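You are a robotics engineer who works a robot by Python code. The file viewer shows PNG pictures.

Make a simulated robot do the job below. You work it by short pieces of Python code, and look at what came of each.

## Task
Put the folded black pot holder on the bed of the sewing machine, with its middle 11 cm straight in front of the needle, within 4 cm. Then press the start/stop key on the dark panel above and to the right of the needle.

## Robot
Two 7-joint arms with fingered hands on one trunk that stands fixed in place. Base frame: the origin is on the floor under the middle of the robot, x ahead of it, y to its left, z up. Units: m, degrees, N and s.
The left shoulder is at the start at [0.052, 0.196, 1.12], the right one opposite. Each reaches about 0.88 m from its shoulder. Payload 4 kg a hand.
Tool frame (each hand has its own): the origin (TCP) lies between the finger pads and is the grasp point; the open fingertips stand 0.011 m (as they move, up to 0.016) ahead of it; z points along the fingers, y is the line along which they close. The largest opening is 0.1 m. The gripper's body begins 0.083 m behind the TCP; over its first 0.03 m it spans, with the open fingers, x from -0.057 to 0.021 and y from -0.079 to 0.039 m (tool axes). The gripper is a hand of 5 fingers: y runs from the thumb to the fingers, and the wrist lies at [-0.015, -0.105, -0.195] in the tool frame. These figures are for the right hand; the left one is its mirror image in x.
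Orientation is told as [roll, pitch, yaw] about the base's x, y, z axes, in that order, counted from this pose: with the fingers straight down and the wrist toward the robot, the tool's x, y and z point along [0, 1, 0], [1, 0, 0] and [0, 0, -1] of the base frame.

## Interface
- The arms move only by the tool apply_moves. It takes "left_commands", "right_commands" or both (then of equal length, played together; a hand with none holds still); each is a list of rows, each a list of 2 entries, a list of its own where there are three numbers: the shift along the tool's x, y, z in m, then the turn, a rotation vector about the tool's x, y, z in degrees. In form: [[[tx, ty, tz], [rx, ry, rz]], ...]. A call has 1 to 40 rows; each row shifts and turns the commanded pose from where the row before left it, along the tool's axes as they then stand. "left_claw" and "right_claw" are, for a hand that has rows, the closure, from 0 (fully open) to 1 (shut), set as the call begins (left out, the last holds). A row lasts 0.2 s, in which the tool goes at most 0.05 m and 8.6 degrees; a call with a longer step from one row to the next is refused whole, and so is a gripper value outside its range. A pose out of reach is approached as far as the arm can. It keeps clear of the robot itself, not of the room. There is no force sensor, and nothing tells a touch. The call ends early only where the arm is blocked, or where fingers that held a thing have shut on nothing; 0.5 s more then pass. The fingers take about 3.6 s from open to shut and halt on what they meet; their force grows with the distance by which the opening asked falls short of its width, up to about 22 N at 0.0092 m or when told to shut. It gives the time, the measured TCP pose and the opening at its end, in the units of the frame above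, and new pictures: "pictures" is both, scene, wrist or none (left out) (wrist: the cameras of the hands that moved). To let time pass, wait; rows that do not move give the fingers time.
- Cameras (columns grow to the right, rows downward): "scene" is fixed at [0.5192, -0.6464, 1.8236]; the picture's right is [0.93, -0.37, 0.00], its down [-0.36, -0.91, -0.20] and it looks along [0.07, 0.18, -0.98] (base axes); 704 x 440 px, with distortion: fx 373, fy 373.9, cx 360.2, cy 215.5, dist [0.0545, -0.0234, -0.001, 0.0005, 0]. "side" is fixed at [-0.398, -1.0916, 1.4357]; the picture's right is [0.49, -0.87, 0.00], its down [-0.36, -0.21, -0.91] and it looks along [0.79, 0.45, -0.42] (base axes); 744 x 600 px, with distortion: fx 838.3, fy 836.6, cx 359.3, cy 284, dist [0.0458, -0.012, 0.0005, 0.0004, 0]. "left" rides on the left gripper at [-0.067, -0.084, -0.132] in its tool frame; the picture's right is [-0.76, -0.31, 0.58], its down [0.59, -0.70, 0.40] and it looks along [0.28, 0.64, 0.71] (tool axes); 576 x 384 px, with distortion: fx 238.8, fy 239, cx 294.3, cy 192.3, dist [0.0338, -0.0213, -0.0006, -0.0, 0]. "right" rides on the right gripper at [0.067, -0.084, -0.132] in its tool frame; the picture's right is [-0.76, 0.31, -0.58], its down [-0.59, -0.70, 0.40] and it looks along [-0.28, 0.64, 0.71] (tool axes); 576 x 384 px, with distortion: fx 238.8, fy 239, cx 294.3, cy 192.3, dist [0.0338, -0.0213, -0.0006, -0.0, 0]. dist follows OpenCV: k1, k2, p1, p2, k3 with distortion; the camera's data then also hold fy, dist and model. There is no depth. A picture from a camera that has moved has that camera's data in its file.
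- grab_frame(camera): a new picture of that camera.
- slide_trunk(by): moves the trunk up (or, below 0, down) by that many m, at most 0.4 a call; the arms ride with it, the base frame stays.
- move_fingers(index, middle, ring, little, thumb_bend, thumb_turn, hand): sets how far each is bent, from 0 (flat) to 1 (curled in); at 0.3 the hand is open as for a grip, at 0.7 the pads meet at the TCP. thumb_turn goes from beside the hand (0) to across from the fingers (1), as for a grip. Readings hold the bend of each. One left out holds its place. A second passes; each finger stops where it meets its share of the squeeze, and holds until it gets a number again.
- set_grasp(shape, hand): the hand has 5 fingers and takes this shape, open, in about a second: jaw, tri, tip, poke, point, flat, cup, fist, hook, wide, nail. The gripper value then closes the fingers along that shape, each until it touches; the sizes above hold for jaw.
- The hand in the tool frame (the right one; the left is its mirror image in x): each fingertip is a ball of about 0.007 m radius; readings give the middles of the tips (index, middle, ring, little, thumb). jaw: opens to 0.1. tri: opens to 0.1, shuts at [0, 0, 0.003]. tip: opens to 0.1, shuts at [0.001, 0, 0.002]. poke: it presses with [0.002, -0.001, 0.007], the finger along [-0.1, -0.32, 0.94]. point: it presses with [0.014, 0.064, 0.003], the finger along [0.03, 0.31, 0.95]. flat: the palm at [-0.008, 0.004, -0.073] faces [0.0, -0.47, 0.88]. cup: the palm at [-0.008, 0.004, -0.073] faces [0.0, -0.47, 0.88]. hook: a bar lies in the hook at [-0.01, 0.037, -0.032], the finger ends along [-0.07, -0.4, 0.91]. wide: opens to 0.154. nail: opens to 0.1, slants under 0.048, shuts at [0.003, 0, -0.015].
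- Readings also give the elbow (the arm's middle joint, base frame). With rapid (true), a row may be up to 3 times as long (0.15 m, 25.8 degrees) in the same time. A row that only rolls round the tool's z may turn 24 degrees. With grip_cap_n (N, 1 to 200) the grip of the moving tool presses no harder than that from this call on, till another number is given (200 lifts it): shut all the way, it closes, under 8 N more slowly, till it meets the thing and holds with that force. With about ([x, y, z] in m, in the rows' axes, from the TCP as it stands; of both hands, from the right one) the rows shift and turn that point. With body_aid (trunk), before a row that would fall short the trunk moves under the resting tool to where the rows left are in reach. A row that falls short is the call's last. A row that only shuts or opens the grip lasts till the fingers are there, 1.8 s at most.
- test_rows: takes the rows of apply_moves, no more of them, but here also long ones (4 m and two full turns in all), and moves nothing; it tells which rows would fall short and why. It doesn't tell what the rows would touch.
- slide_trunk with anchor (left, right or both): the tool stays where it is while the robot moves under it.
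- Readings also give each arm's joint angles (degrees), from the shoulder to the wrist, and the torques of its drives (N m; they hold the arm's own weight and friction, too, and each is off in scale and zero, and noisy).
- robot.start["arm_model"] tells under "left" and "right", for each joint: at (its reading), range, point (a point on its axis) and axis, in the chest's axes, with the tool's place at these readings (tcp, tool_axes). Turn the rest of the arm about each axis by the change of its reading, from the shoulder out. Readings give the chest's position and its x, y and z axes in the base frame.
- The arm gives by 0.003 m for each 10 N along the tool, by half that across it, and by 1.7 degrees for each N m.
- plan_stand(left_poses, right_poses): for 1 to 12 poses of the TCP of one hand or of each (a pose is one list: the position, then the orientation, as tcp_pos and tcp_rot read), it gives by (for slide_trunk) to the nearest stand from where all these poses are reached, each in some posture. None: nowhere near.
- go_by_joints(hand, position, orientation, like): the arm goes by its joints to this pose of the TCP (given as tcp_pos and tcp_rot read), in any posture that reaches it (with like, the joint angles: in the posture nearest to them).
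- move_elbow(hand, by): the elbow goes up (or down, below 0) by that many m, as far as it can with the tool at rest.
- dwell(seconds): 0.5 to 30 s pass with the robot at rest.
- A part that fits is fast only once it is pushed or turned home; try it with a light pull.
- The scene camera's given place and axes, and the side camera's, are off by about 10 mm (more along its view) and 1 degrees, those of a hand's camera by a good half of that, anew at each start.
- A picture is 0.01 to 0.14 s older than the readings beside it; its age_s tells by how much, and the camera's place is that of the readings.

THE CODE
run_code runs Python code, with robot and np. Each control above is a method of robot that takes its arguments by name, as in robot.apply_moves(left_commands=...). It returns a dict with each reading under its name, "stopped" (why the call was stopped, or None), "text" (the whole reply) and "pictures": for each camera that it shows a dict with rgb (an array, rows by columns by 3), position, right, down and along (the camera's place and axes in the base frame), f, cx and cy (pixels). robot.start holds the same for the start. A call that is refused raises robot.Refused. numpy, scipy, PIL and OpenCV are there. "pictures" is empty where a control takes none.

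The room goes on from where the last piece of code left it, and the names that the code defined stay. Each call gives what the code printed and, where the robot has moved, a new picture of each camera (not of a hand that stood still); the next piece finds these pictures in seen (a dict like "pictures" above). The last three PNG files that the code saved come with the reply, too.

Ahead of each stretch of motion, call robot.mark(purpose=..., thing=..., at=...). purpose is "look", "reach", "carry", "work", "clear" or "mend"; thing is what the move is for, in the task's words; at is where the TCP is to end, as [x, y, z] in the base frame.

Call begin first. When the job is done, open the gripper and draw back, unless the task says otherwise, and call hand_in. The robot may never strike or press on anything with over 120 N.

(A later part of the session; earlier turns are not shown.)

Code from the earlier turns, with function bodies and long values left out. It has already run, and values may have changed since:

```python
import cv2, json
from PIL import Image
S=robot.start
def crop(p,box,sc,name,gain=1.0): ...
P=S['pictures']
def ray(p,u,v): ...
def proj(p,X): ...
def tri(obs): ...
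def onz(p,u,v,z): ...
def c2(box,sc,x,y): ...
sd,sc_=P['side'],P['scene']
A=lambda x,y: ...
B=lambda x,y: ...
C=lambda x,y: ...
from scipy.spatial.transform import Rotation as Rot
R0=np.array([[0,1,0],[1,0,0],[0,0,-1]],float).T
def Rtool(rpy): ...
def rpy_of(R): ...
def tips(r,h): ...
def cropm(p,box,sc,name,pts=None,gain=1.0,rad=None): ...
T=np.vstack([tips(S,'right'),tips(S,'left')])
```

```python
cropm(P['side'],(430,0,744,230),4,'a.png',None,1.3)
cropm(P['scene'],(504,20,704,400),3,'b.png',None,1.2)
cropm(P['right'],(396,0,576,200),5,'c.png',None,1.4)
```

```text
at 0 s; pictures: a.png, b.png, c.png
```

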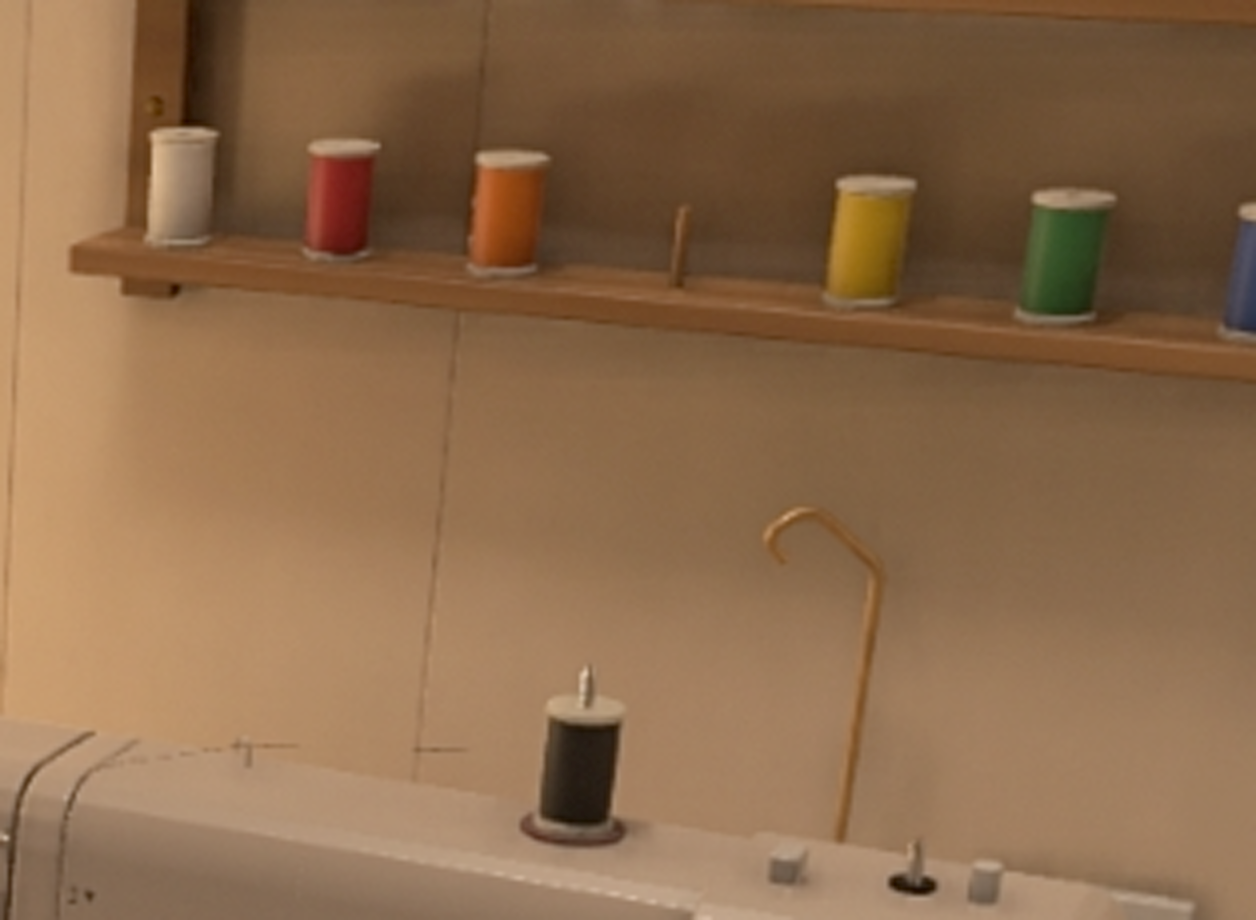

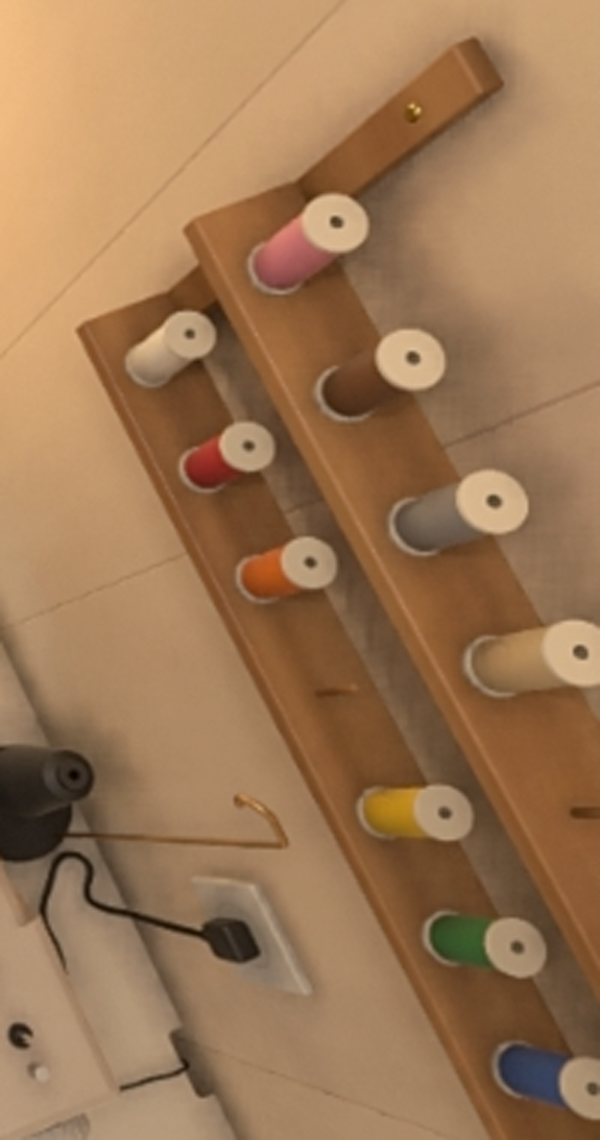

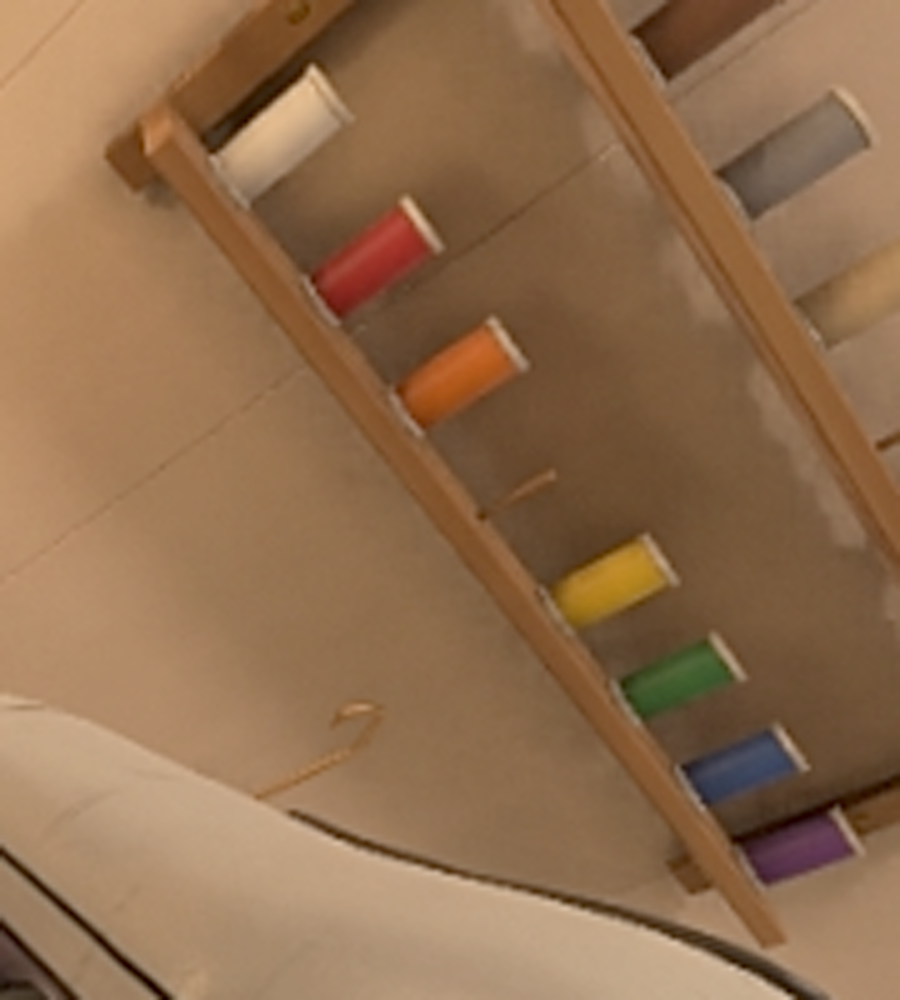

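```python
from scipy.optimize import least_squares
# observations: name -> list of (camname, picture, u, v, sigma)
OBS={}; KNOWN=[]
def ob(name,cam,p,box,sc,x,y,s=0.6): OBS.setdefault(name,[]).append((cam,p,*c2(box,sc,x,y),s))
def kn(X,cam,p,box,sc,x,y,s=1.0): KNOWN.append((np.array(X),cam,p,*c2(box,sc,x,y),s))
def many(cam,p,box,sc,d,s=0.6):
    for n,(x,y) in d.items(): ob(n,cam,p,box,sc,x,y,s)
many('side',sd,(370,170),5,dict(bobbin=(228,748),led=(432,464),cutFL=(12,712),plateFR=(335,796),panelTL=(386,319),cutBL=(118,629)))
many('scene',sc_,(340,160),4,dict(bobbin=(275,286),led=(342,355),cutFL=(213,197),plateFR=(278,355),panelTL=(345,320),spool=(614,591)))
many('scene',sc_,(340,160),4,dict(hNL=(161,712),hNR=(245,971)),1.0)
many('side',sd,(490,400),5,dict(hNL=(122,286),hNR=(765,511)),1.5)
many('right',P['right'],(200,150),4,dict(hNR=(737,709)),1.0)
many('side',sd,(430,0),4,dict(sW=(184,134),sR=(344,147),sO=(512,158),sY=(876,184),sG=(1073,197),peg=(684,207),spool=(585,709),hookbend=(879,572),shelf=(72,246)))
many('scene',sc_,(504,20),3,dict(sW=(189,334),sR=(248,446),sO=(310,562),sY=(445,813),sG=(517,947),sB=(592,1088),peg=(357,689),hookbend=(285,845),shelf=(82,324),sGr=(494,501)))
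many('right',P['right'],(396,0),5,dict(sW=(333,92),sR=(424,225),sO=(511,344),sY=(663,559),sG=(730,656),sB=(793,747),peg=(555,474),hookbend=(358,748),shelf=(168,110),sGr=(855,117)))
many('side',sd,(0,230),3,dict(loop=(474,261),glL=(620,46),glR=(796,66),bowl=(885,68)),0.8)
many('scene',sc_,(230,20),4,dict(loop=(363,336),glL=(635,86),glR=(733,214),bowl=(767,295),tabBL=(724,47),gold=(771,329)),0.8)
many('right',P['right'],(70,0),4,dict(loop=(152,395),glL=(323,64),glR=(521,197),bowl=(621,272),tabBL=(372,44),cutFL=(873,705),cutBL=(911,633)),0.8)
many('left',P['left'],(250,0),3,dict(loop=(390,824),glL=(99,591),glR=(199,470),bowl=(281,396),cutBL=(876,98),gold=(304,404)),0.8)
TR,TL=tips(S,'right'),tips(S,'left')
for i,(x,y) in {0:(836,467),1:(907,496),2:(967,490),3:(1010,408),4:(497,641)}.items(): kn(TR[i],'side',sd,(80,100),6,x,y,1.2)
kn(TL[4],'side',sd,(80,100),6,149,372,1.2)
kn(TL[4],'scene',sc_,(220,0),9,430,527,1.0)
kn(TL[0],'scene',sc_,(220,0),9,857,392,1.0)
kn(TR[1],'scene',sc_,(190,160),9,698,370,1.0)
kn(TR[2],'scene',sc_,(190,160),9,714,438,1.0)
kn(TR[3],'scene',sc_,(190,160),9,698,490,1.0)
kn(TR[0],'right',P['right'],(200,150),4,444,132,2)
kn(TR[1],'right',P['right'],(200,150),4,493,183,2)
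kn(TR[2],'right',P['right'],(200,150),4,558,217,2)
kn(TL[0],'left',P['left'],(250,0),3,70,539,2)
kn(TL[1],'left',P['left'],(250,0),3,32,580,2)
CAMS=['scene','side','right','left']
def corr(p,c):
    M=np.array([p['right'],p['down'],p['along']],float).T
    U,_,V=np.linalg.svd(M);M=U@V
    M2=M@Rot.from_rotvec(c[3:]).as_matrix()
    q=dict(p);q['position']=np.array(p['position'])+M@c[:3]
    q['right'],q['down'],q['along']=M2.T
    return q
CAL={c:np.zeros(6) for c in CAMS}; PTS={}
LEVEL=[['cutFL','cutBL','plateFR'],['sW','sR','sO','sY','sG','sB']]
def bundle(verbose=True):
    names=[n for n in OBS if len(OBS[n])>1]
    x0=np.concatenate([CAL[c] for c in CAMS]+[tri([(corr(p,CAL[c]),u,v) for c,p,u,v,s in OBS[n]])[0] for n in names])
    def res(x,lab=None):
        cal={c:x[6*i:6*i+6] for i,c in enumerate(CAMS)};X=dict(zip(names,x[24:].reshape(-1,3)));r=[];cache={}
        def cp(c,p):
            if id(p) not in cache: cache[id(p)]=corr(p,cal[c])
            return cache[id(p)]
        for n in names:
            for c,p,u,v,s in OBS[n]:
                e=proj(cp(c,p),X[n])[0]-(u,v);r+=list(e/s)
                if lab is not None: lab.append((n,c,e.round(1)))
        for Xk,c,p,u,v,s in KNOWN:
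            e=proj(cp(c,p),Xk)[0]-(u,v);r+=list(e/s)
            if lab is not None: lab.append(('known',c,e.round(1)))
        for c in CAMS:
            k=1 if c in('scene','side') else .55
            r+=list(cal[c]/(k*np.array([.007,.007,.012,.012,.012,.012])))
        for g in LEVEL:
            z=np.array([X[n][2] for n in g if n in X]);r+=list((z-z.mean())/.001)
        return np.array(r)
    o=least_squares(res,x0,loss='soft_l1',f_scale=2,x_scale=0.01)
    cov=np.linalg.inv(o.jac.T@o.jac);sg=np.sqrt(np.diag(cov))
    for i,c in enumerate(CAMS):
        CAL[c]=o.x[6*i:6*i+6];print(c,(CAL[c][:3]*1000).round(1),np.degrees(CAL[c][3:]).round(2))
    for i,n in enumerate(names):
        PTS[n]=o.x[24+3*i:27+3*i]
        if verbose: print(n,PTS[n].round(4),(sg[24+3*i:27+3*i]*1000).round(1))
    lab=[];res(o.x,lab);print([l for l in lab if np.abs(l[2]).max()>1.2],o.cost)
bundle()
```

```text
scene [  6.6  -1.8 -12.1] [ 0.05  0.1  -0.82]
side [ 0.6 -6.6  1.3] [ 0.19 -0.68 -0.31]
right [ -1.1  -2.  -10. ] [ 0.27 -0.16 -0.15]
left [5.7 2.9 7.6] [0.12 0.05 0.3 ]
bobbin [ 0.7102 -0.5482  0.8198] [2.7 2.  2.8]
led [ 0.7116 -0.614   0.9346] [2.4 1.9 2.3]
cutFL [ 0.6938 -0.4757  0.8216] [2.3 1.6 2.5]
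plateFR [ 0.6942 -0.5941  0.8215] [2.5 2.  2.5]
panelTL [ 0.7114 -0.5968  0.9794] [2.2 1.8 2.1]
cutBL [ 0.7703 -0.4752  0.8216] [2.8 1.8 2.5]
spool [ 0.7591 -0.7714  1.0837] [2.4 2.4 2.1]
hNL [ 0.5359 -0.7903  0.746 ] [3.5 3.  3.9]
hNR [ 0.5283 -0.9637  0.7473] [3.1 3.5 3.3]
sW [ 0.9435 -0.5275  1.2433] [3.  1.9 2.2]
sR [ 0.9438 -0.5973  1.2428] [3.  2.  2.3]
sO [ 0.9439 -0.6667  1.2432] [3.1 2.2 2.3]
sY [ 0.9444 -0.8061  1.2432] [3.2 2.7 2.4]
sG [ 0.9446 -0.8755  1.2432] [3.3 3.  2.5]
peg [ 0.9436 -0.7365  1.2299] [3.1 2.5 2.4]
hookbend [ 0.9448 -0.8278  1.0984] [3.2 2.8 2.6]
shelf [ 0.9206 -0.4883  1.1982] [2.9 1.9 2.1]
sB [ 0.9448 -0.9453  1.243 ] [3.5 3.4 2.6]
sGr [ 0.9446 -0.6669  1.3618] [3.2 2.3 2.5]
loop [ 0.6162 -0.0657  0.7425] [2.3 2.2 3.4]
glL [0.8881 0.0441 0.7692] [4.3 3.5 4.3]
glR [ 0.9226 -0.0847  0.7687] [4.2 2.7 4.1]
bowl [ 0.911  -0.1698  0.7882] [3.8 2.2 3.7]
tabBL [0.9796 0.0686 0.7411] [5.7 4.7 6.3]
gold [ 0.9152 -0.1813  0.7598] [4.6 2.4 5.5]
[('shelf', 'right', array([0.6, 3.9]))] 26.436957532559283
at 0 s; pictures: none, as the robot has not moved
```

```python
def cal(c,p): return corr(p,CAL[c])
SD,SC=cal('side',sd),cal('scene',sc_)
def ortho(p,z,xr,yr,res=0.0005,gain=1.3,grid=0.05):
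    xs=np.arange(xr[1],xr[0],-res);ys=np.arange(yr[1],yr[0],-res)
    X,Y=np.meshgrid(xs,ys,indexing='ij')
    uv=proj(p,np.stack([X.ravel(),Y.ravel(),np.full(X.size,z)],1)).reshape(*X.shape,2).astype(np.float32)
    im=cv2.remap(p['rgb'],uv[...,0],uv[...,1],cv2.INTER_CUBIC)
    im=(255*(im/255.)**(1/gain)).astype(np.uint8).copy()
    for x in np.arange(np.ceil(xr[0]/grid)*grid,xr[1],grid):
        r=int((xr[1]-x)/res);cv2.putText(im,'%.2f'%x,(0,r),0,.4,(0,0,255))
        for y in np.arange(np.ceil(yr[0]/grid)*grid,yr[1],grid):
            c=int((yr[1]-y)/res);cv2.drawMarker(im,(c,r),(0,160,255),0,8);cv2.putText(im,'%.2f'%y,(c-20,12),0,.4,(0,0,255))
    return im
Image.fromarray(ortho(SC,0.821,(0.45,0.82),(-0.85,-0.3))).save('a.png')
Image.fromarray(np.hstack([ortho(SC,0.748,(0.40,0.75),(-1.03,-0.73),gain=2),ortho(SD,0.748,(0.40,0.75),(-1.03,-0.73),gain=2)])).save('b.png')
Image.fromarray(ortho(SD,0.821,(0.45,0.82),(-0.85,-0.3))).save('c.png')
```

```text
at 0 s; pictures: a.png, b.png, c.png
```

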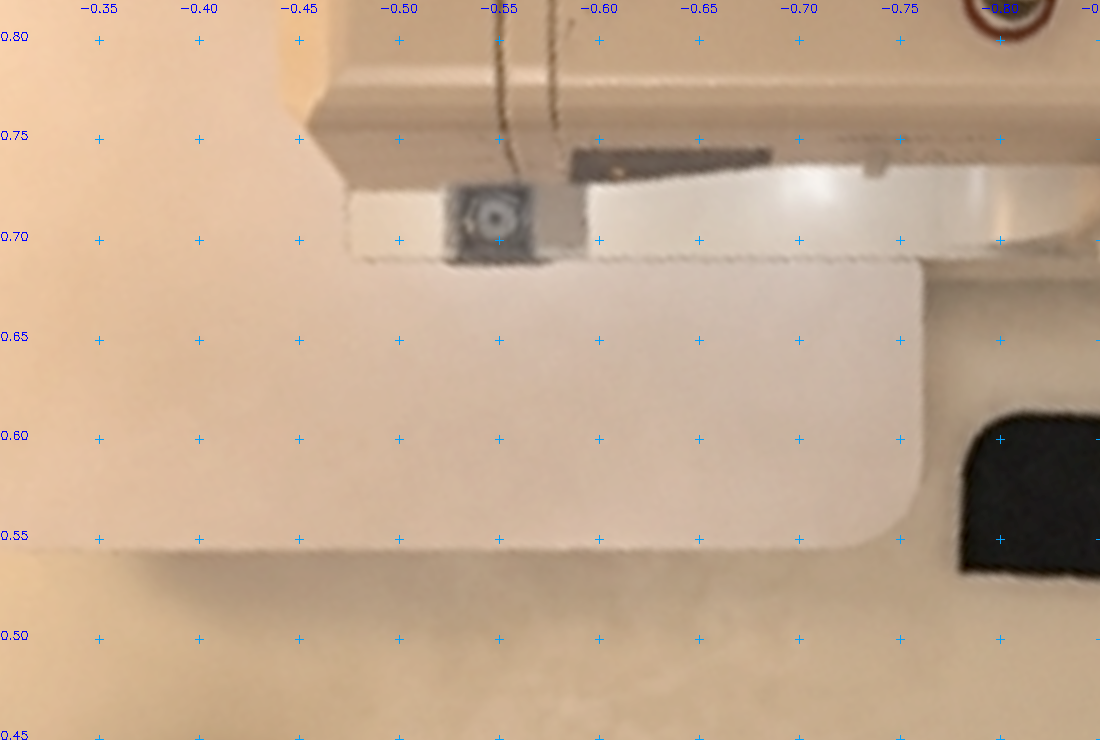

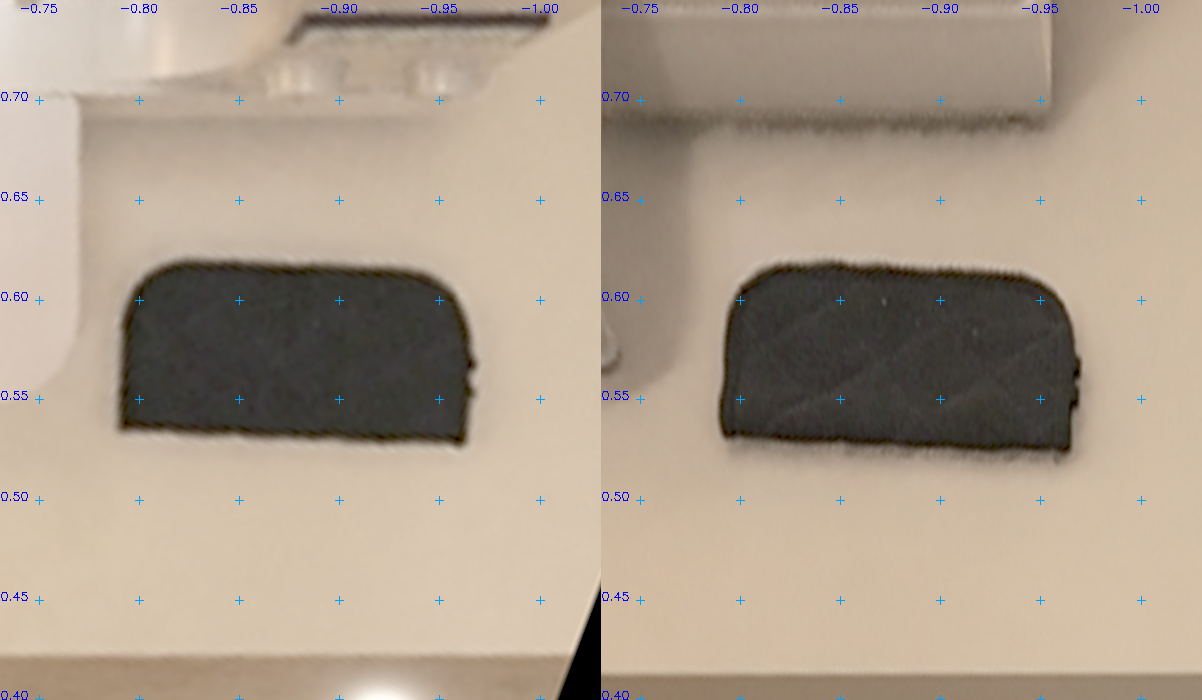

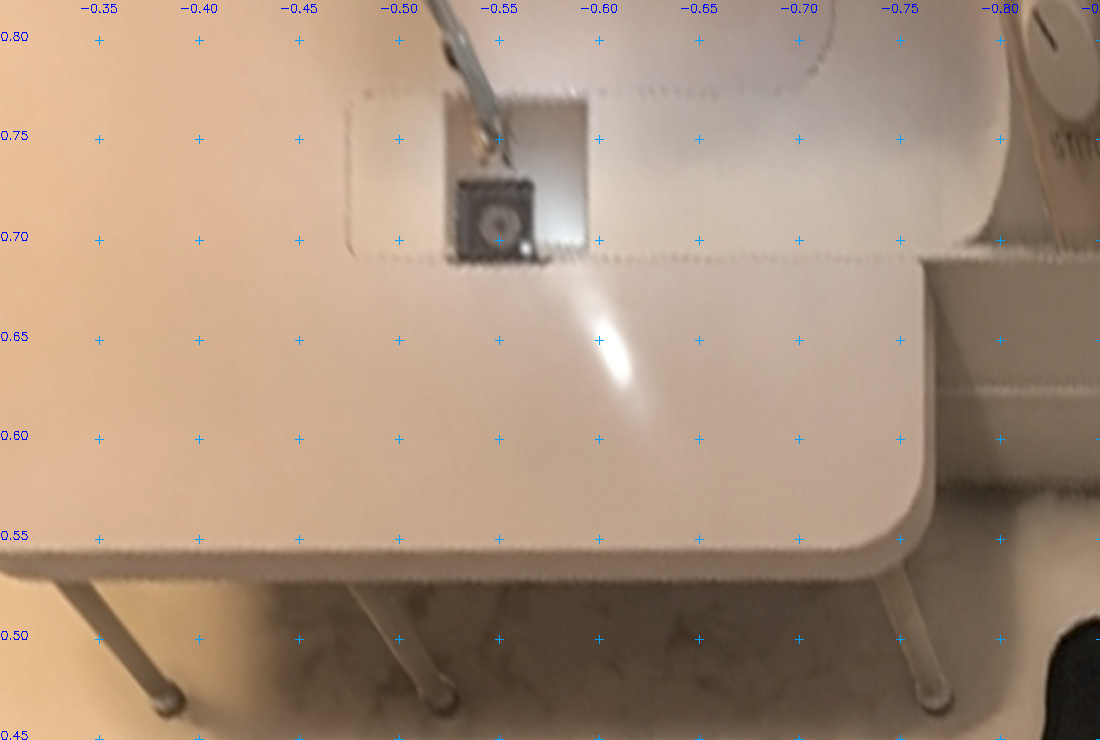

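```python
for y in (-0.879,-0.865,-0.85):
  for rpy in ([0,0,-2],[-10,0,-2],[-20,0,-2],[-30,0,-2]):
    r=robot.plan_stand(right_poses=[[0.574,y,0.752]+rpy])
    print(y,rpy,r['text'][:300])
print(r.keys())
```

```text
-0.879 [0, 0, -2] by: None
-0.879 [-10, 0, -2] by: None
-0.879 [-20, 0, -2] by: None
-0.879 [-30, 0, -2] by: None
-0.865 [0, 0, -2] by: None
-0.865 [-10, 0, -2] by: None
-0.865 [-20, 0, -2] by: None
-0.865 [-30, 0, -2] by: None
-0.85 [0, 0, -2] by: None
-0.85 [-10, 0, -2] by: None
-0.85 [-20, 0, -2] by: None
-0.85 [-30, 0, -2] by: None
dict_keys(['stopped', 'text', 'by', 'pictures'])
at 0 s; pictures: scene, side
```

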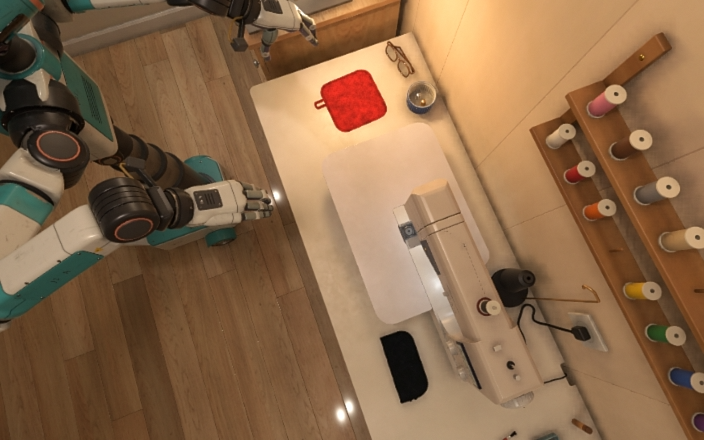

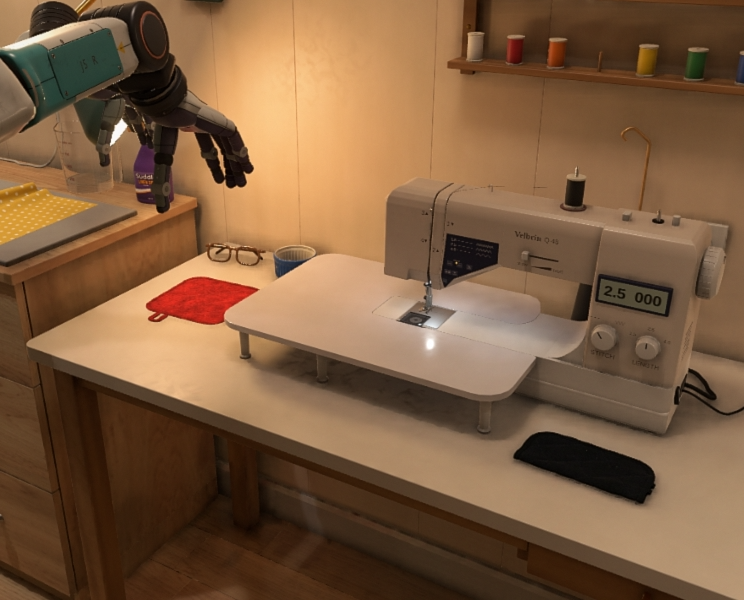

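```python
import time
t=time.time()
for y in (-0.86,-0.83,-0.80,-0.77):
  for rpy in ([0,0,0],[-20,0,0],[-40,0,0],[0,0,-30],[-20,0,-30],[0,0,-55],[0,-20,-55],[0,-35,-55],[-20,-20,0],[-30,-15,-15]):
    r=robot.plan_stand(right_poses=[[0.574,y,0.752]+rpy])
    W=np.array([0.574,y,0.752])+Rtool(rpy)@[-0.015,-0.105,-0.195]
    print(y,rpy,r['by'],W.round(3))
print(time.time()-t)
```

```text
-0.86 [0, 0, 0] None [ 0.469 -0.875  0.947]
-0.86 [-20, 0, 0] None [ 0.469 -0.807  0.94 ]
-0.86 [-40, 0, 0] None [ 0.469 -0.746  0.911]
-0.86 [0, 0, -30] None [ 0.476 -0.82   0.947]
-0.86 [-20, 0, -30] None [ 0.509 -0.762  0.94 ]
-0.86 [0, 0, -55] None [ 0.501 -0.783  0.947]
-0.86 [0, -20, -55] -0.3 [ 0.467 -0.733  0.899]
-0.86 [0, -35, -55] -0.3 [ 0.448 -0.707  0.852]
-0.86 [-20, -20, 0] None [ 0.411 -0.807  0.893]
-0.86 [-30, -15, -15] -0.3 [ 0.454 -0.74   0.895]
-0.83 [0, 0, 0] None [ 0.469 -0.845  0.947]
-0.83 [-20, 0, 0] None [ 0.469 -0.777  0.94 ]
-0.83 [-40, 0, 0] -0.3 [ 0.469 -0.716  0.911]
-0.83 [0, 0, -30] None [ 0.476 -0.79   0.947]
-0.83 [-20, 0, -30] None [ 0.509 -0.732  0.94 ]
-0.83 [0, 0, -55] None [ 0.501 -0.753  0.947]
-0.83 [0, -20, -55] -0.3 [ 0.467 -0.703  0.899]
-0.83 [0, -35, -55] -0.3 [ 0.448 -0.677  0.852]
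-0.83 [-20, -20, 0] None [ 0.411 -0.777  0.893]
-0.83 [-30, -15, -15] -0.3 [ 0.454 -0.71   0.895]
-0.8 [0, 0, 0] None [ 0.469 -0.815  0.947]
-0.8 [-20, 0, 0] None [ 0.469 -0.747  0.94 ]
-0.8 [-40, 0, 0] -0.3 [ 0.469 -0.686  0.911]
-0.8 [0, 0, -30] None [ 0.476 -0.76   0.947]
-0.8 [-20, 0, -30] None [ 0.509 -0.702  0.94 ]
-0.8 [0, 0, -55] None [ 0.501 -0.723  0.947]
-0.8 [0, -20, -55] -0.3 [ 0.467 -0.673  0.899]
-0.8 [0, -35, -55] -0.3 [ 0.448 -0.647  0.852]
-0.8 [-20, -20, 0] -0.3 [ 0.411 -0.747  0.893]
-0.8 [-30, -15, -15] -0.3 [ 0.454 -0.68   0.895]
-0.77 [0, 0, 0] None [ 0.469 -0.785  0.947]
-0.77 [-20, 0, 0] -0.3 [ 0.469 -0.717  0.94 ]
-0.77 [-40, 0, 0] -0.3 [ 0.469 -0.656  0.911]
-0.77 [0, 0, -30] None [ 0.476 -0.73   0.947]
-0.77 [-20, 0, -30] -0.3 [ 0.509 -0.672  0.94 ]
-0.77 [0, 0, -55] -0.3 [ 0.501 -0.693  0.947]
-0.77 [0, -20, -55] -0.3 [ 0.467 -0.643  0.899]
-0.77 [0, -35, -55] -0.3 [ 0.448 -0.617  0.852]
-0.77 [-20, -20, 0] -0.3 [ 0.411 -0.717  0.893]
-0.77 [-30, -15, -15] -0.3 [ 0.454 -0.65   0.895]
3.98781418800354
at 0 s; pictures: scene, side
```

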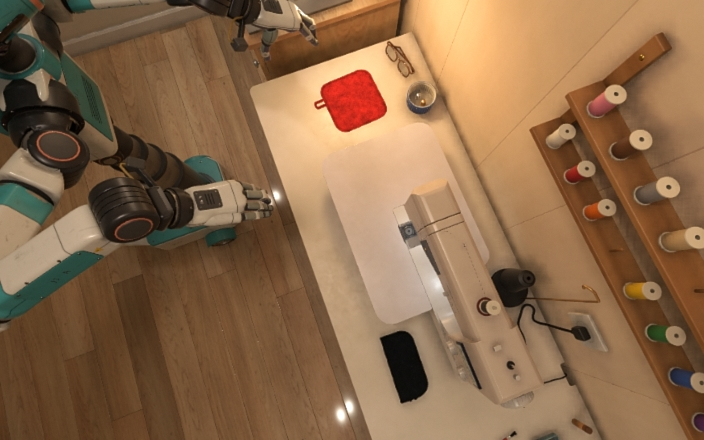

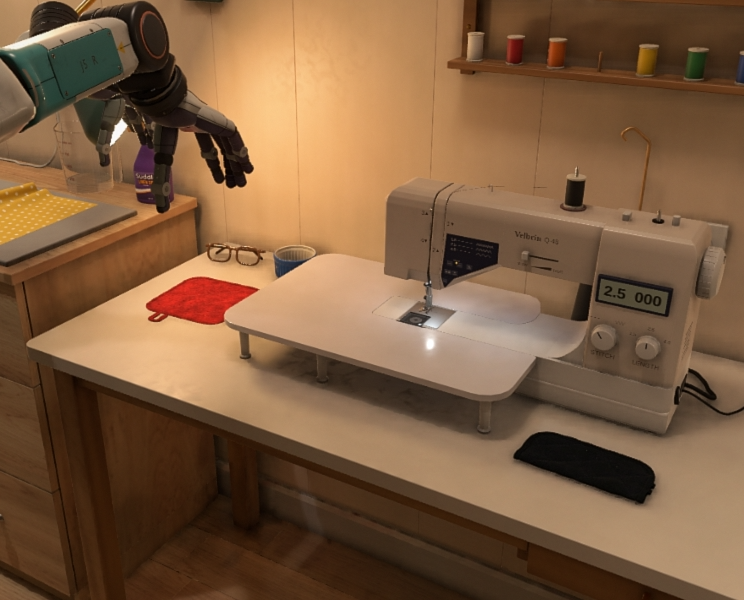

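```python
AM=S['arm_model']
def fk(h,q,cp,cR):
    m=AM[h];pts=[np.array(p,float) for p in m['point']];R=np.eye(3);t=np.zeros(3);out=[]
    for i in range(7):
        out.append(R@pts[i]+t)
        a=np.array(m['axis'][i]);Ri=Rot.from_rotvec(a/np.linalg.norm(a)*np.radians(q[i]-m['at'][i])).as_matrix()
        t=R@(pts[i]-Ri@pts[i])+t;R=R@Ri
    tcp=R@np.array(m['tcp'])+t;TA=R@np.array(m['tool_axes']).T
    return cp+cR@tcp,cR@TA,cp+np.array(out)@cR.T
cp0=np.array(S['chest position']);cR0=np.array(S['chest axes']).T
for h in('left','right'):
    a,b,c=fk(h,S[h+'_joint angles'],cp0,cR0);print(a.round(4),rpy_of(b).round(1),c.round(3))
for e in (2,5,10,15,20,25,30,40):
    q=list(S['right_joint angles']);q[3]=e;c=fk('right',q,cp0,cR0)[2];print(e,np.linalg.norm(c[5]-c[1]).round(4))
WO=np.array([-0.015,-0.105,-0.195])
pts=[]
for az,el in [(-55,8),(-20,8),(10,8),(-80,8),(-55,-25),(-20,-25),(-55,-5)]:
    d=np.array([np.cos(np.radians(az))*np.cos(np.radians(el)),np.sin(np.radians(az))*np.cos(np.radians(el)),np.sin(np.radians(el))])
    rpy=[0,-20,az];lo,hi=0.6,0.76;by=None
    for i in range(8):
        m=(lo+hi)/2;W=np.array([0.11,-0.196,0.82])+m*d
        r=robot.plan_stand(right_poses=[list(map(float,W-Rtool(rpy)@WO))+rpy])
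        if r['by'] is None: hi=m
        else: lo=m;by=r['by']
    pts.append(np.array([0.11,-0.196,0.82])+lo*d);print(az,el,lo,by)
o=least_squares(lambda x:np.linalg.norm(np.array(pts)-[x[0],-0.196,x[1]],axis=1)-x[2],[0.1,0.8,0.66]);print(o.x,o.fun)
cropm(sd,(0,0,300,420),3,'a.png',None,1.5)
cropm(sc_,(0,0,420,260),3,'b.png',None,1.5)
```

```text
[ 0.573  -0.0896  1.072 ] [ 0. -0. -0.] [[ 0.052  0.125  1.12 ]
 [ 0.052  0.196  1.12 ]
 [ 0.153  0.193  1.099]
 [ 0.391  0.163  1.07 ]
 [ 0.436  0.087  1.128]
 [ 0.468 -0.075  1.267]
 [ 0.501 -0.075  1.223]]
[ 0.3586 -0.4111  1.1179] [ 0. -0.  0.] [[ 0.052 -0.125  1.12 ]
 [ 0.052 -0.196  1.12 ]
 [ 0.011 -0.28   1.163]
 [-0.057 -0.484  1.274]
 [ 0.046 -0.482  1.298]
 [ 0.253 -0.426  1.313]
 [ 0.286 -0.426  1.269]]
2 0.661
5 0.662
10 0.6628
15 0.6623
20 0.6606
25 0.6576
30 0.6533
40 0.6411
-55 8 0.6512499999999999 -0.3
-20 8 0.6675 -0.3
10 8 0.6381249999999999 -0.2
-80 8 0.63625 -0.2
-55 -25 0.6537499999999998 -0.3
-20 -25 0.668125 -0.3
-55 -5 0.6531249999999998 -0.3
[0.13035736 0.79863438 0.63857038] [ 0.00471016  0.01343211 -0.01685339 -0.00216308 -0.00404908  0.00332464
  0.00159864]
at 0 s; pictures: scene, side, a.png, b.png
```

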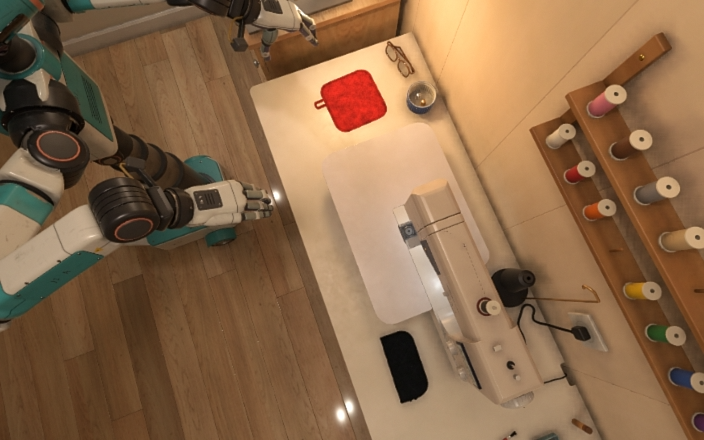

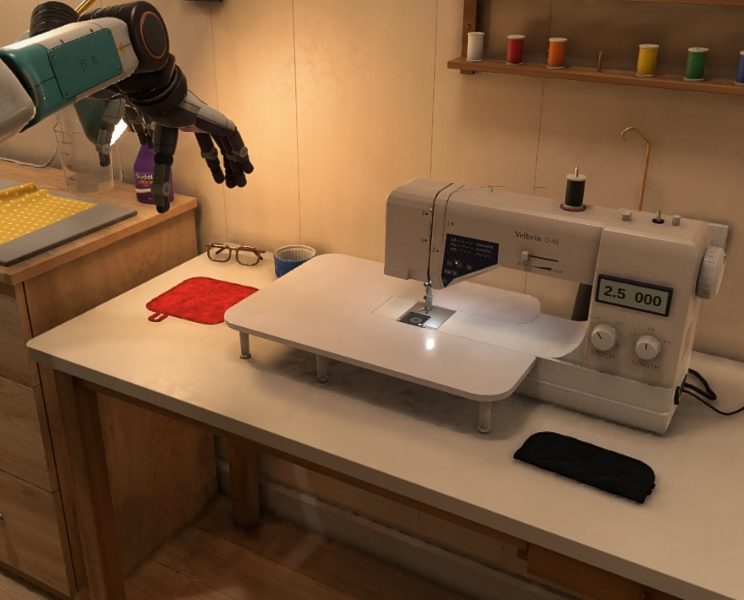

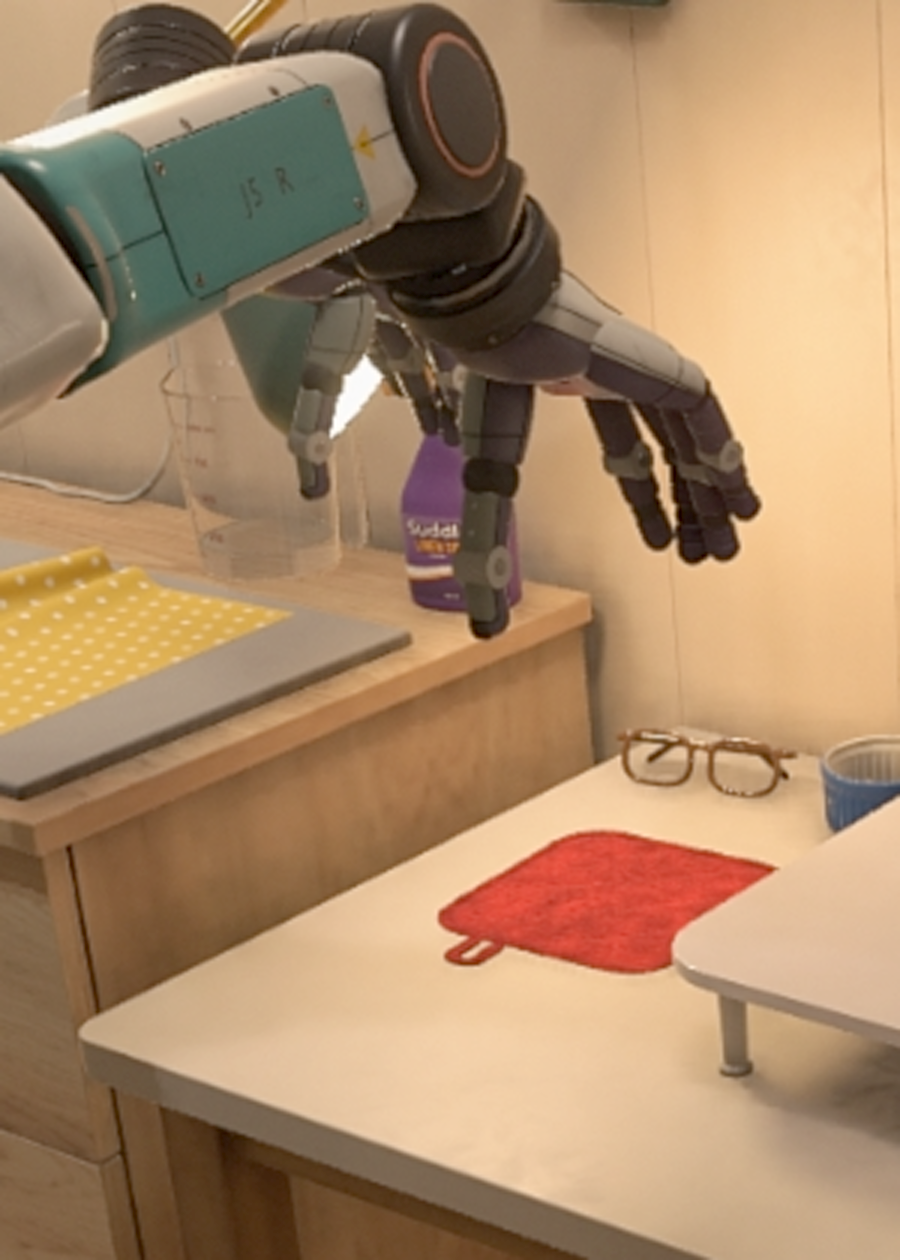

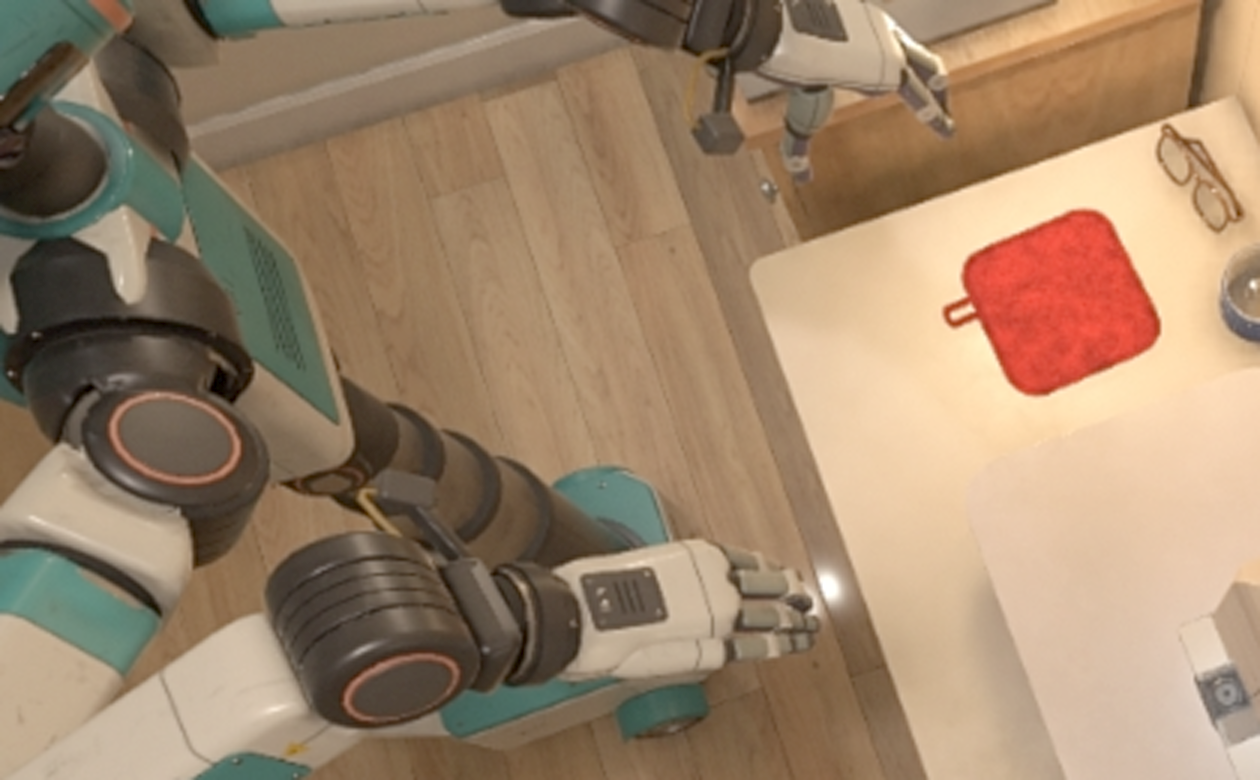

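```python
print('cab far',tri([(SD,*c2((0,0),3,591,595)),(SC,*c2((0,0),3,1205,-25))]))
print('cab near',tri([(SD,*c2((0,0),3,36,825)),(SC,*c2((0,0),3,732,133))]))
print('wall',onz(SC,*c2((0,0),3,400,110),0))
def rows_to(p0,Ra,targets,step=0.045,ang=8.0):
    rows=[];p=np.array(p0,float);R=Ra.copy()
    for tg in targets:
        p1=np.array(tg[0],float);R1=Rtool(tg[1]) if np.ndim(tg[1])==1 else tg[1]
        st=tg[2] if len(tg)>2 else step
        rv=Rot.from_matrix(R.T@R1).as_rotvec()
        n=max(1,int(np.ceil(max(np.linalg.norm(p1-p)/st,np.degrees(np.linalg.norm(rv))/ang)-1e-9)))
        d=(p1-p)/n
        for i in range(n):
            rows.append([list(map(float,R.T@d)),list(map(float,np.degrees(rv/n)))]);R=R@Rot.from_rotvec(rv/n).as_matrix()
        p=p1
    return rows
cur=S
def test(h,targets,**k):
    rows=rows_to(cur[h+'_tcp_pos'],Rtool(cur[h+'_tcp_rot']),targets,**k)
    r=robot.test_rows(**{h+'_commands':rows});return len(rows),r['text']
print(test('right',[([0.574,-0.86,0.752],[-30,-5,-20])]))
print(test('right',[([0.574,-0.84,0.752],[-30,-5,-20])]))
print(test('left',[([0.45,0.0,1.2],[0,-30,0])]))
print(test('left',[([0.30,0.15,1.1],[0,0,0])]))
```

```text
cab far (array([0.9638, 0.1336, 0.8402]), [0.0042, 0.0042])
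cab near (array([0.4647, 0.128 , 0.8446]), [0.0053, 0.0053])
wall [-0.1343  1.0437  0.    ]
(14, 'right hand would fall short: row 13, 14 (row 13: the arm is stretched; short by 0.03 m and 2.0 degrees; the last pose is in reach with the trunk moved by -0.2 m; with body_aid the robot looks for a place from which the rows are in reach)\nright fingertips at the last pose, as now bent (base frame): [[0.625, -0.874, 0.753], [0.621, -0.89, 0.758], [0.616, -0.902, 0.77], [0.609, -0.902, 0.796], [0.517, -0.842, 0.744]]')
(14, 'right hand would fall short: row 13, 14 (row 13: the arm is stretched; short by 0.013 m and 1.0 degrees; the last pose is in reach with the trunk moved by -0.15 m; with body_aid the robot looks for a place from which the rows are in reach)\nright fingertips at the last pose, as now bent (base frame): [[0.625, -0.854, 0.753], [0.621, -0.87, 0.758], [0.616, -0.882, 0.77], [0.609, -0.882, 0.796], [0.517, -0.822, 0.744]]')
(5, 'every row is in reach\nleft fingertips at the last pose, as now bent (base frame): [[0.498, -0.006, 1.23], [0.502, 0.011, 1.227], [0.501, 0.028, 1.231], [0.486, 0.043, 1.247], [0.402, 0.0, 1.171]]')
(9, 'left hand would fall short: row 8, 9 (row 8: joint 4 at its end (1 is at the shoulder); short by 0.017 m and 0.0 degrees; the last pose is in reach with the trunk moved by -0.05 m; with body_aid the robot looks for a place from which the rows are in reach)\nleft fingertips at the last pose, as now bent (base frame): [[0.355, 0.145, 1.103], [0.357, 0.162, 1.099], [0.358, 0.179, 1.103], [0.353, 0.194, 1.124], [0.242, 0.15, 1.1]]')
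at 0 s; pictures: scene, side
```

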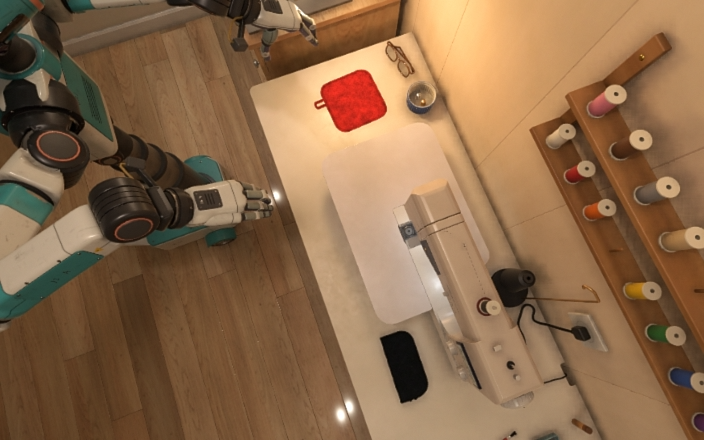

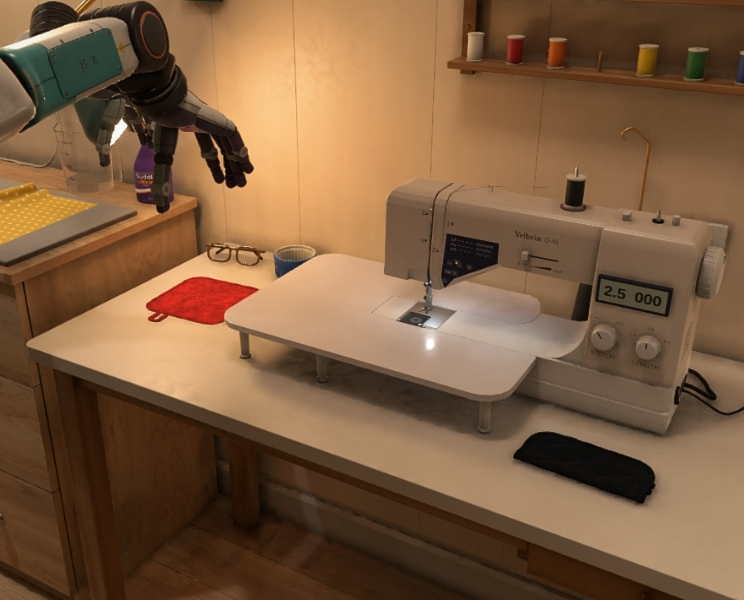

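```python
import re
for y in (-0.86,-0.84):
  for rpy in ([0,0,-2],[-15,0,-2],[-25,0,-2],[-35,0,-2],[-10,0,-15],[-20,0,-15],[-25,0,-15],[-30,0,-15],[-10,0,-25],[-20,0,-25],[-30,0,-25]):
    n,t=test('right',[([0.574,y,0.752],rpy)])
    W=np.array([0.574,y,0.752])+Rtool(rpy)@WO
    print(y,rpy,W.round(3),t.split('\n')[0][t.find('('):][:190])
```

```text
-0.86 [0, 0, -2] [ 0.469 -0.871  0.947] (row 11: the arm is stretched; short by 0.034 m and 0.0 degrees; no clear posture reaches the last pose from here; with body_aid the robot looks for a place from which the rows are in reach)
-0.86 [-15, 0, -2] [ 0.47  -0.82   0.944] (row 12: the arm is stretched; short by 0.041 m and 1.0 degrees; no clear posture reaches the last pose from here; with body_aid the robot looks for a place from which the rows are in reach)
-0.86 [-25, 0, -2] [ 0.471 -0.788  0.935] (row 12: the arm is stretched; short by 0.016 m and 1.0 degrees; no clear posture reaches the last pose from here; with body_aid the robot looks for a place from which the rows are in reach)
-0.86 [-35, 0, -2] [ 0.473 -0.757  0.92 ] (row 13: the arm is stretched; short by 0.035 m and 2.0 degrees; the last pose is in reach with the trunk moved by -0.25 m; with body_aid the robot looks for a place from which the rows are 
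-0.86 [-10, 0, -15] [ 0.478 -0.814  0.947] (row 12: the arm is stretched; short by 0.039 m and 1.0 degrees; no clear posture reaches the last pose from here; with body_aid the robot looks for a place from which the rows are in reach)
-0.86 [-20, 0, -15] [ 0.486 -0.782  0.94 ] (row 12: the arm is stretched; short by 0.018 m and 1.0 degrees; no clear posture reaches the last pose from here; with body_aid the robot looks for a place from which the rows are in reach)
-0.86 [-25, 0, -15] [ 0.49  -0.766  0.935] (row 12: the arm is stretched; short by 0.008 m and 0.0 degrees; no clear posture reaches the last pose from here; with body_aid the robot looks for a place from which the rows are in reach)
-0.86 [-30, 0, -15] [ 0.494 -0.751  0.928] (row 13: the arm is stretched; short by 0.042 m and 2.0 degrees; the last pose is in reach with the trunk moved by -0.3 m; with body_aid the robot looks for a place from which the rows are i
-0.86 [-10, 0, -25] [ 0.487 -0.798  0.947] (row 12: the arm is stretched; short by 0.03 m and 1.0 degrees; no clear posture reaches the last pose from here; with body_aid the robot looks for a place from which the rows are in reach)
-0.86 [-20, 0, -25] [ 0.501 -0.768  0.94 ] (row 12: the arm is stretched; short by 0.014 m and 1.0 degrees; no clear posture reaches the last pose from here; with body_aid the robot looks for a place from which the rows are in reach)
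-0.86 [-30, 0, -25] [ 0.515 -0.739  0.928] (row 13: the arm is stretched; short by 0.044 m and 3.0 degrees; the last pose is in reach with the trunk moved by -0.3 m; with body_aid the robot looks for a place from which the rows are i
-0.84 [0, 0, -2] [ 0.469 -0.851  0.947] (row 11: the arm is stretched; short by 0.02 m and 0.0 degrees; no clear posture reaches the last pose from here; with body_aid the robot looks for a place from which the rows are in reach)
-0.84 [-15, 0, -2] [ 0.47  -0.8    0.944] (row 12: the arm is stretched; short by 0.025 m and 1.0 degrees; no clear posture reaches the last pose from here; with body_aid the robot looks for a place from which the rows are in reach)
-0.84 [-25, 0, -2] [ 0.471 -0.768  0.935] (row 13: the arm is stretched; short by 0.041 m and 2.0 degrees; no clear posture reaches the last pose from here; with body_aid the robot looks for a place from which the rows are in reach)
-0.84 [-35, 0, -2] [ 0.473 -0.737  0.92 ] (row 13: the arm is stretched; short by 0.017 m and 1.0 degrees; the last pose is in reach with the trunk moved by -0.15 m; with body_aid the robot looks for a place from which the rows are 
-0.84 [-10, 0, -15] [ 0.478 -0.794  0.947] (row 12: the arm is stretched; short by 0.023 m and 1.0 degrees; no clear posture reaches the last pose from here; with body_aid the robot looks for a place from which the rows are in reach)
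-0.84 [-20, 0, -15] [ 0.486 -0.762  0.94 ] (row 13: the arm is stretched; short by 0.043 m and 2.0 degrees; no clear posture reaches the last pose from here; with body_aid the robot looks for a place from which the rows are in reach)
-0.84 [-25, 0, -15] [ 0.49  -0.746  0.935] (row 13: the arm is stretched; short by 0.033 m and 2.0 degrees; the last pose is in reach with the trunk moved by -0.25 m; with body_aid the robot looks for a place from which the rows are 
-0.84 [-30, 0, -15] [ 0.494 -0.731  0.928] (row 13: the arm is stretched; short by 0.024 m and 1.0 degrees; the last pose is in reach with the trunk moved by -0.2 m; with body_aid the robot looks for a place from which the rows are i
-0.84 [-10, 0, -25] [ 0.487 -0.778  0.947] (row 12: the arm is stretched; short by 0.014 m and 1.0 degrees; no clear posture reaches the last pose from here; with body_aid the robot looks for a place from which the rows are in reach)
-0.84 [-20, 0, -25] [ 0.501 -0.748  0.94 ] (row 13: the arm is stretched; short by 0.04 m and 2.0 degrees; the last pose is in reach with the trunk moved by -0.3 m; with body_aid the robot looks for a place from which the rows are in
-0.84 [-30, 0, -25] [ 0.515 -0.719  0.928] (row 13: the arm is stretched; short by 0.027 m and 2.0 degrees; the last pose is in reach with the trunk moved by -0.2 m; with body_aid the robot looks for a place from which the rows are i
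at 0 s; pictures: scene, side
```

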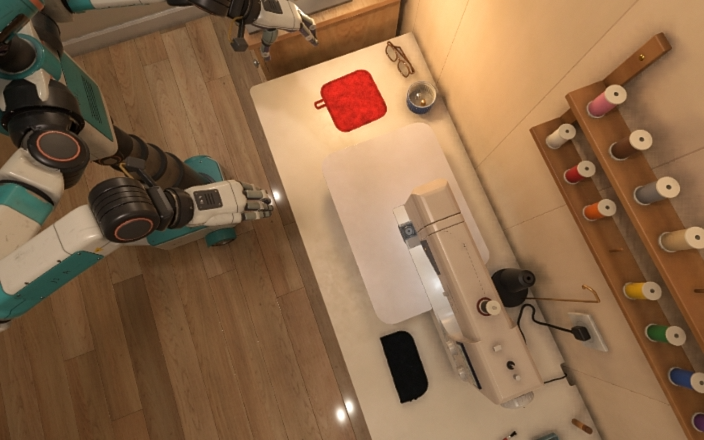

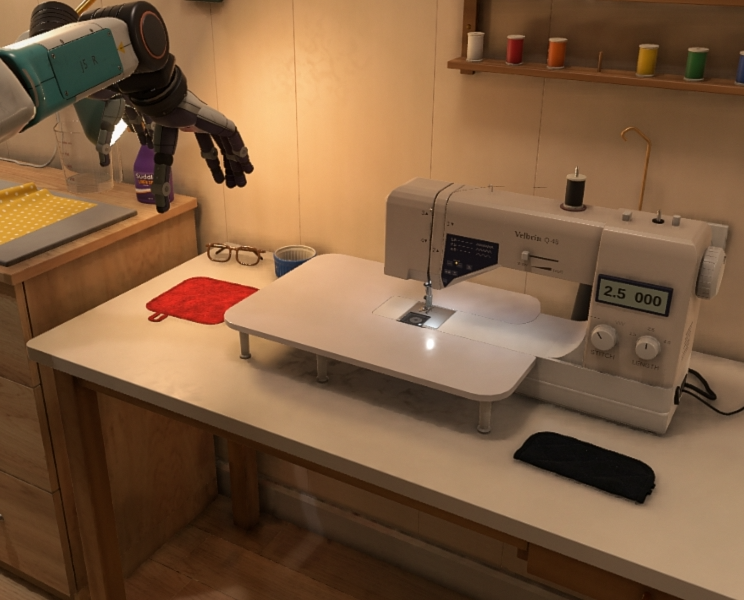

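```python
robot.mark(purpose='reach',thing='folded black pot holder',at=[0.574,-0.852,0.752])
cur=robot.slide_trunk(by=-0.3,anchor='both')
print(cur['text'])
```

```text
clock: 5.2
left_tcp_pos: [0.5727, -0.0905, 1.0691]
left_tcp_rot: [-0.1, 0.1, -0.1]
left_gripper_width: 0.0999
left_shape: jaw
left_bend: [0.3, 0.3, 0.3, 0.3, 0.3, 0.98]
left_fingertips: [[-0.0057, 0.0546, 0.0005], [0.0111, 0.0564, 0.0047], [0.0285, 0.0579, 0.0004], [0.0428, 0.0527, -0.0214], [0.0004, -0.0583, 0.003]]
left_joint angles: [158.3, -3.4, -62.2, 54.3, 77.2, -115.1, 56.0]
left_joint torques: [12.05, 7.73, 4.16, -2.38, -0.4, 0.37, 0.07]
left_elbow: [0.3984, 0.1515, 1.0509]
right_tcp_pos: [0.3602, -0.411, 1.1175]
right_tcp_rot: [0.0, 0.1, 0.0]
right_gripper_width: 0.0997
right_shape: jaw
right_bend: [0.3, 0.3, 0.3, 0.3, 0.3, 0.98]
right_fingertips: [[0.0063, 0.0553, -0.0004], [-0.0109, 0.0575, 0.0045], [-0.0281, 0.0564, -0.0002], [-0.0428, 0.0527, -0.0213], [0.0004, -0.0588, 0.0035]]
right_joint angles: [54.8, 143.0, 9.0, 75.7, 141.9, -98.1, -1.6]
right_joint torques: [-0.75, 8.78, 3.94, -3.66, 0.17, 0.7, 0.0]
right_elbow: [0.0437, -0.3986, 1.0715]
trunk travel left (down, up): [-0.019, 0.728]
chest position: [0.1344, -0.001, 0.8218]
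chest axes: [[0.895, 0.0001, -0.4461], [0.0, 1.0, 0.0002], [0.4461, -0.0002, 0.895]]
at 5 s; pictures: scene, side
```

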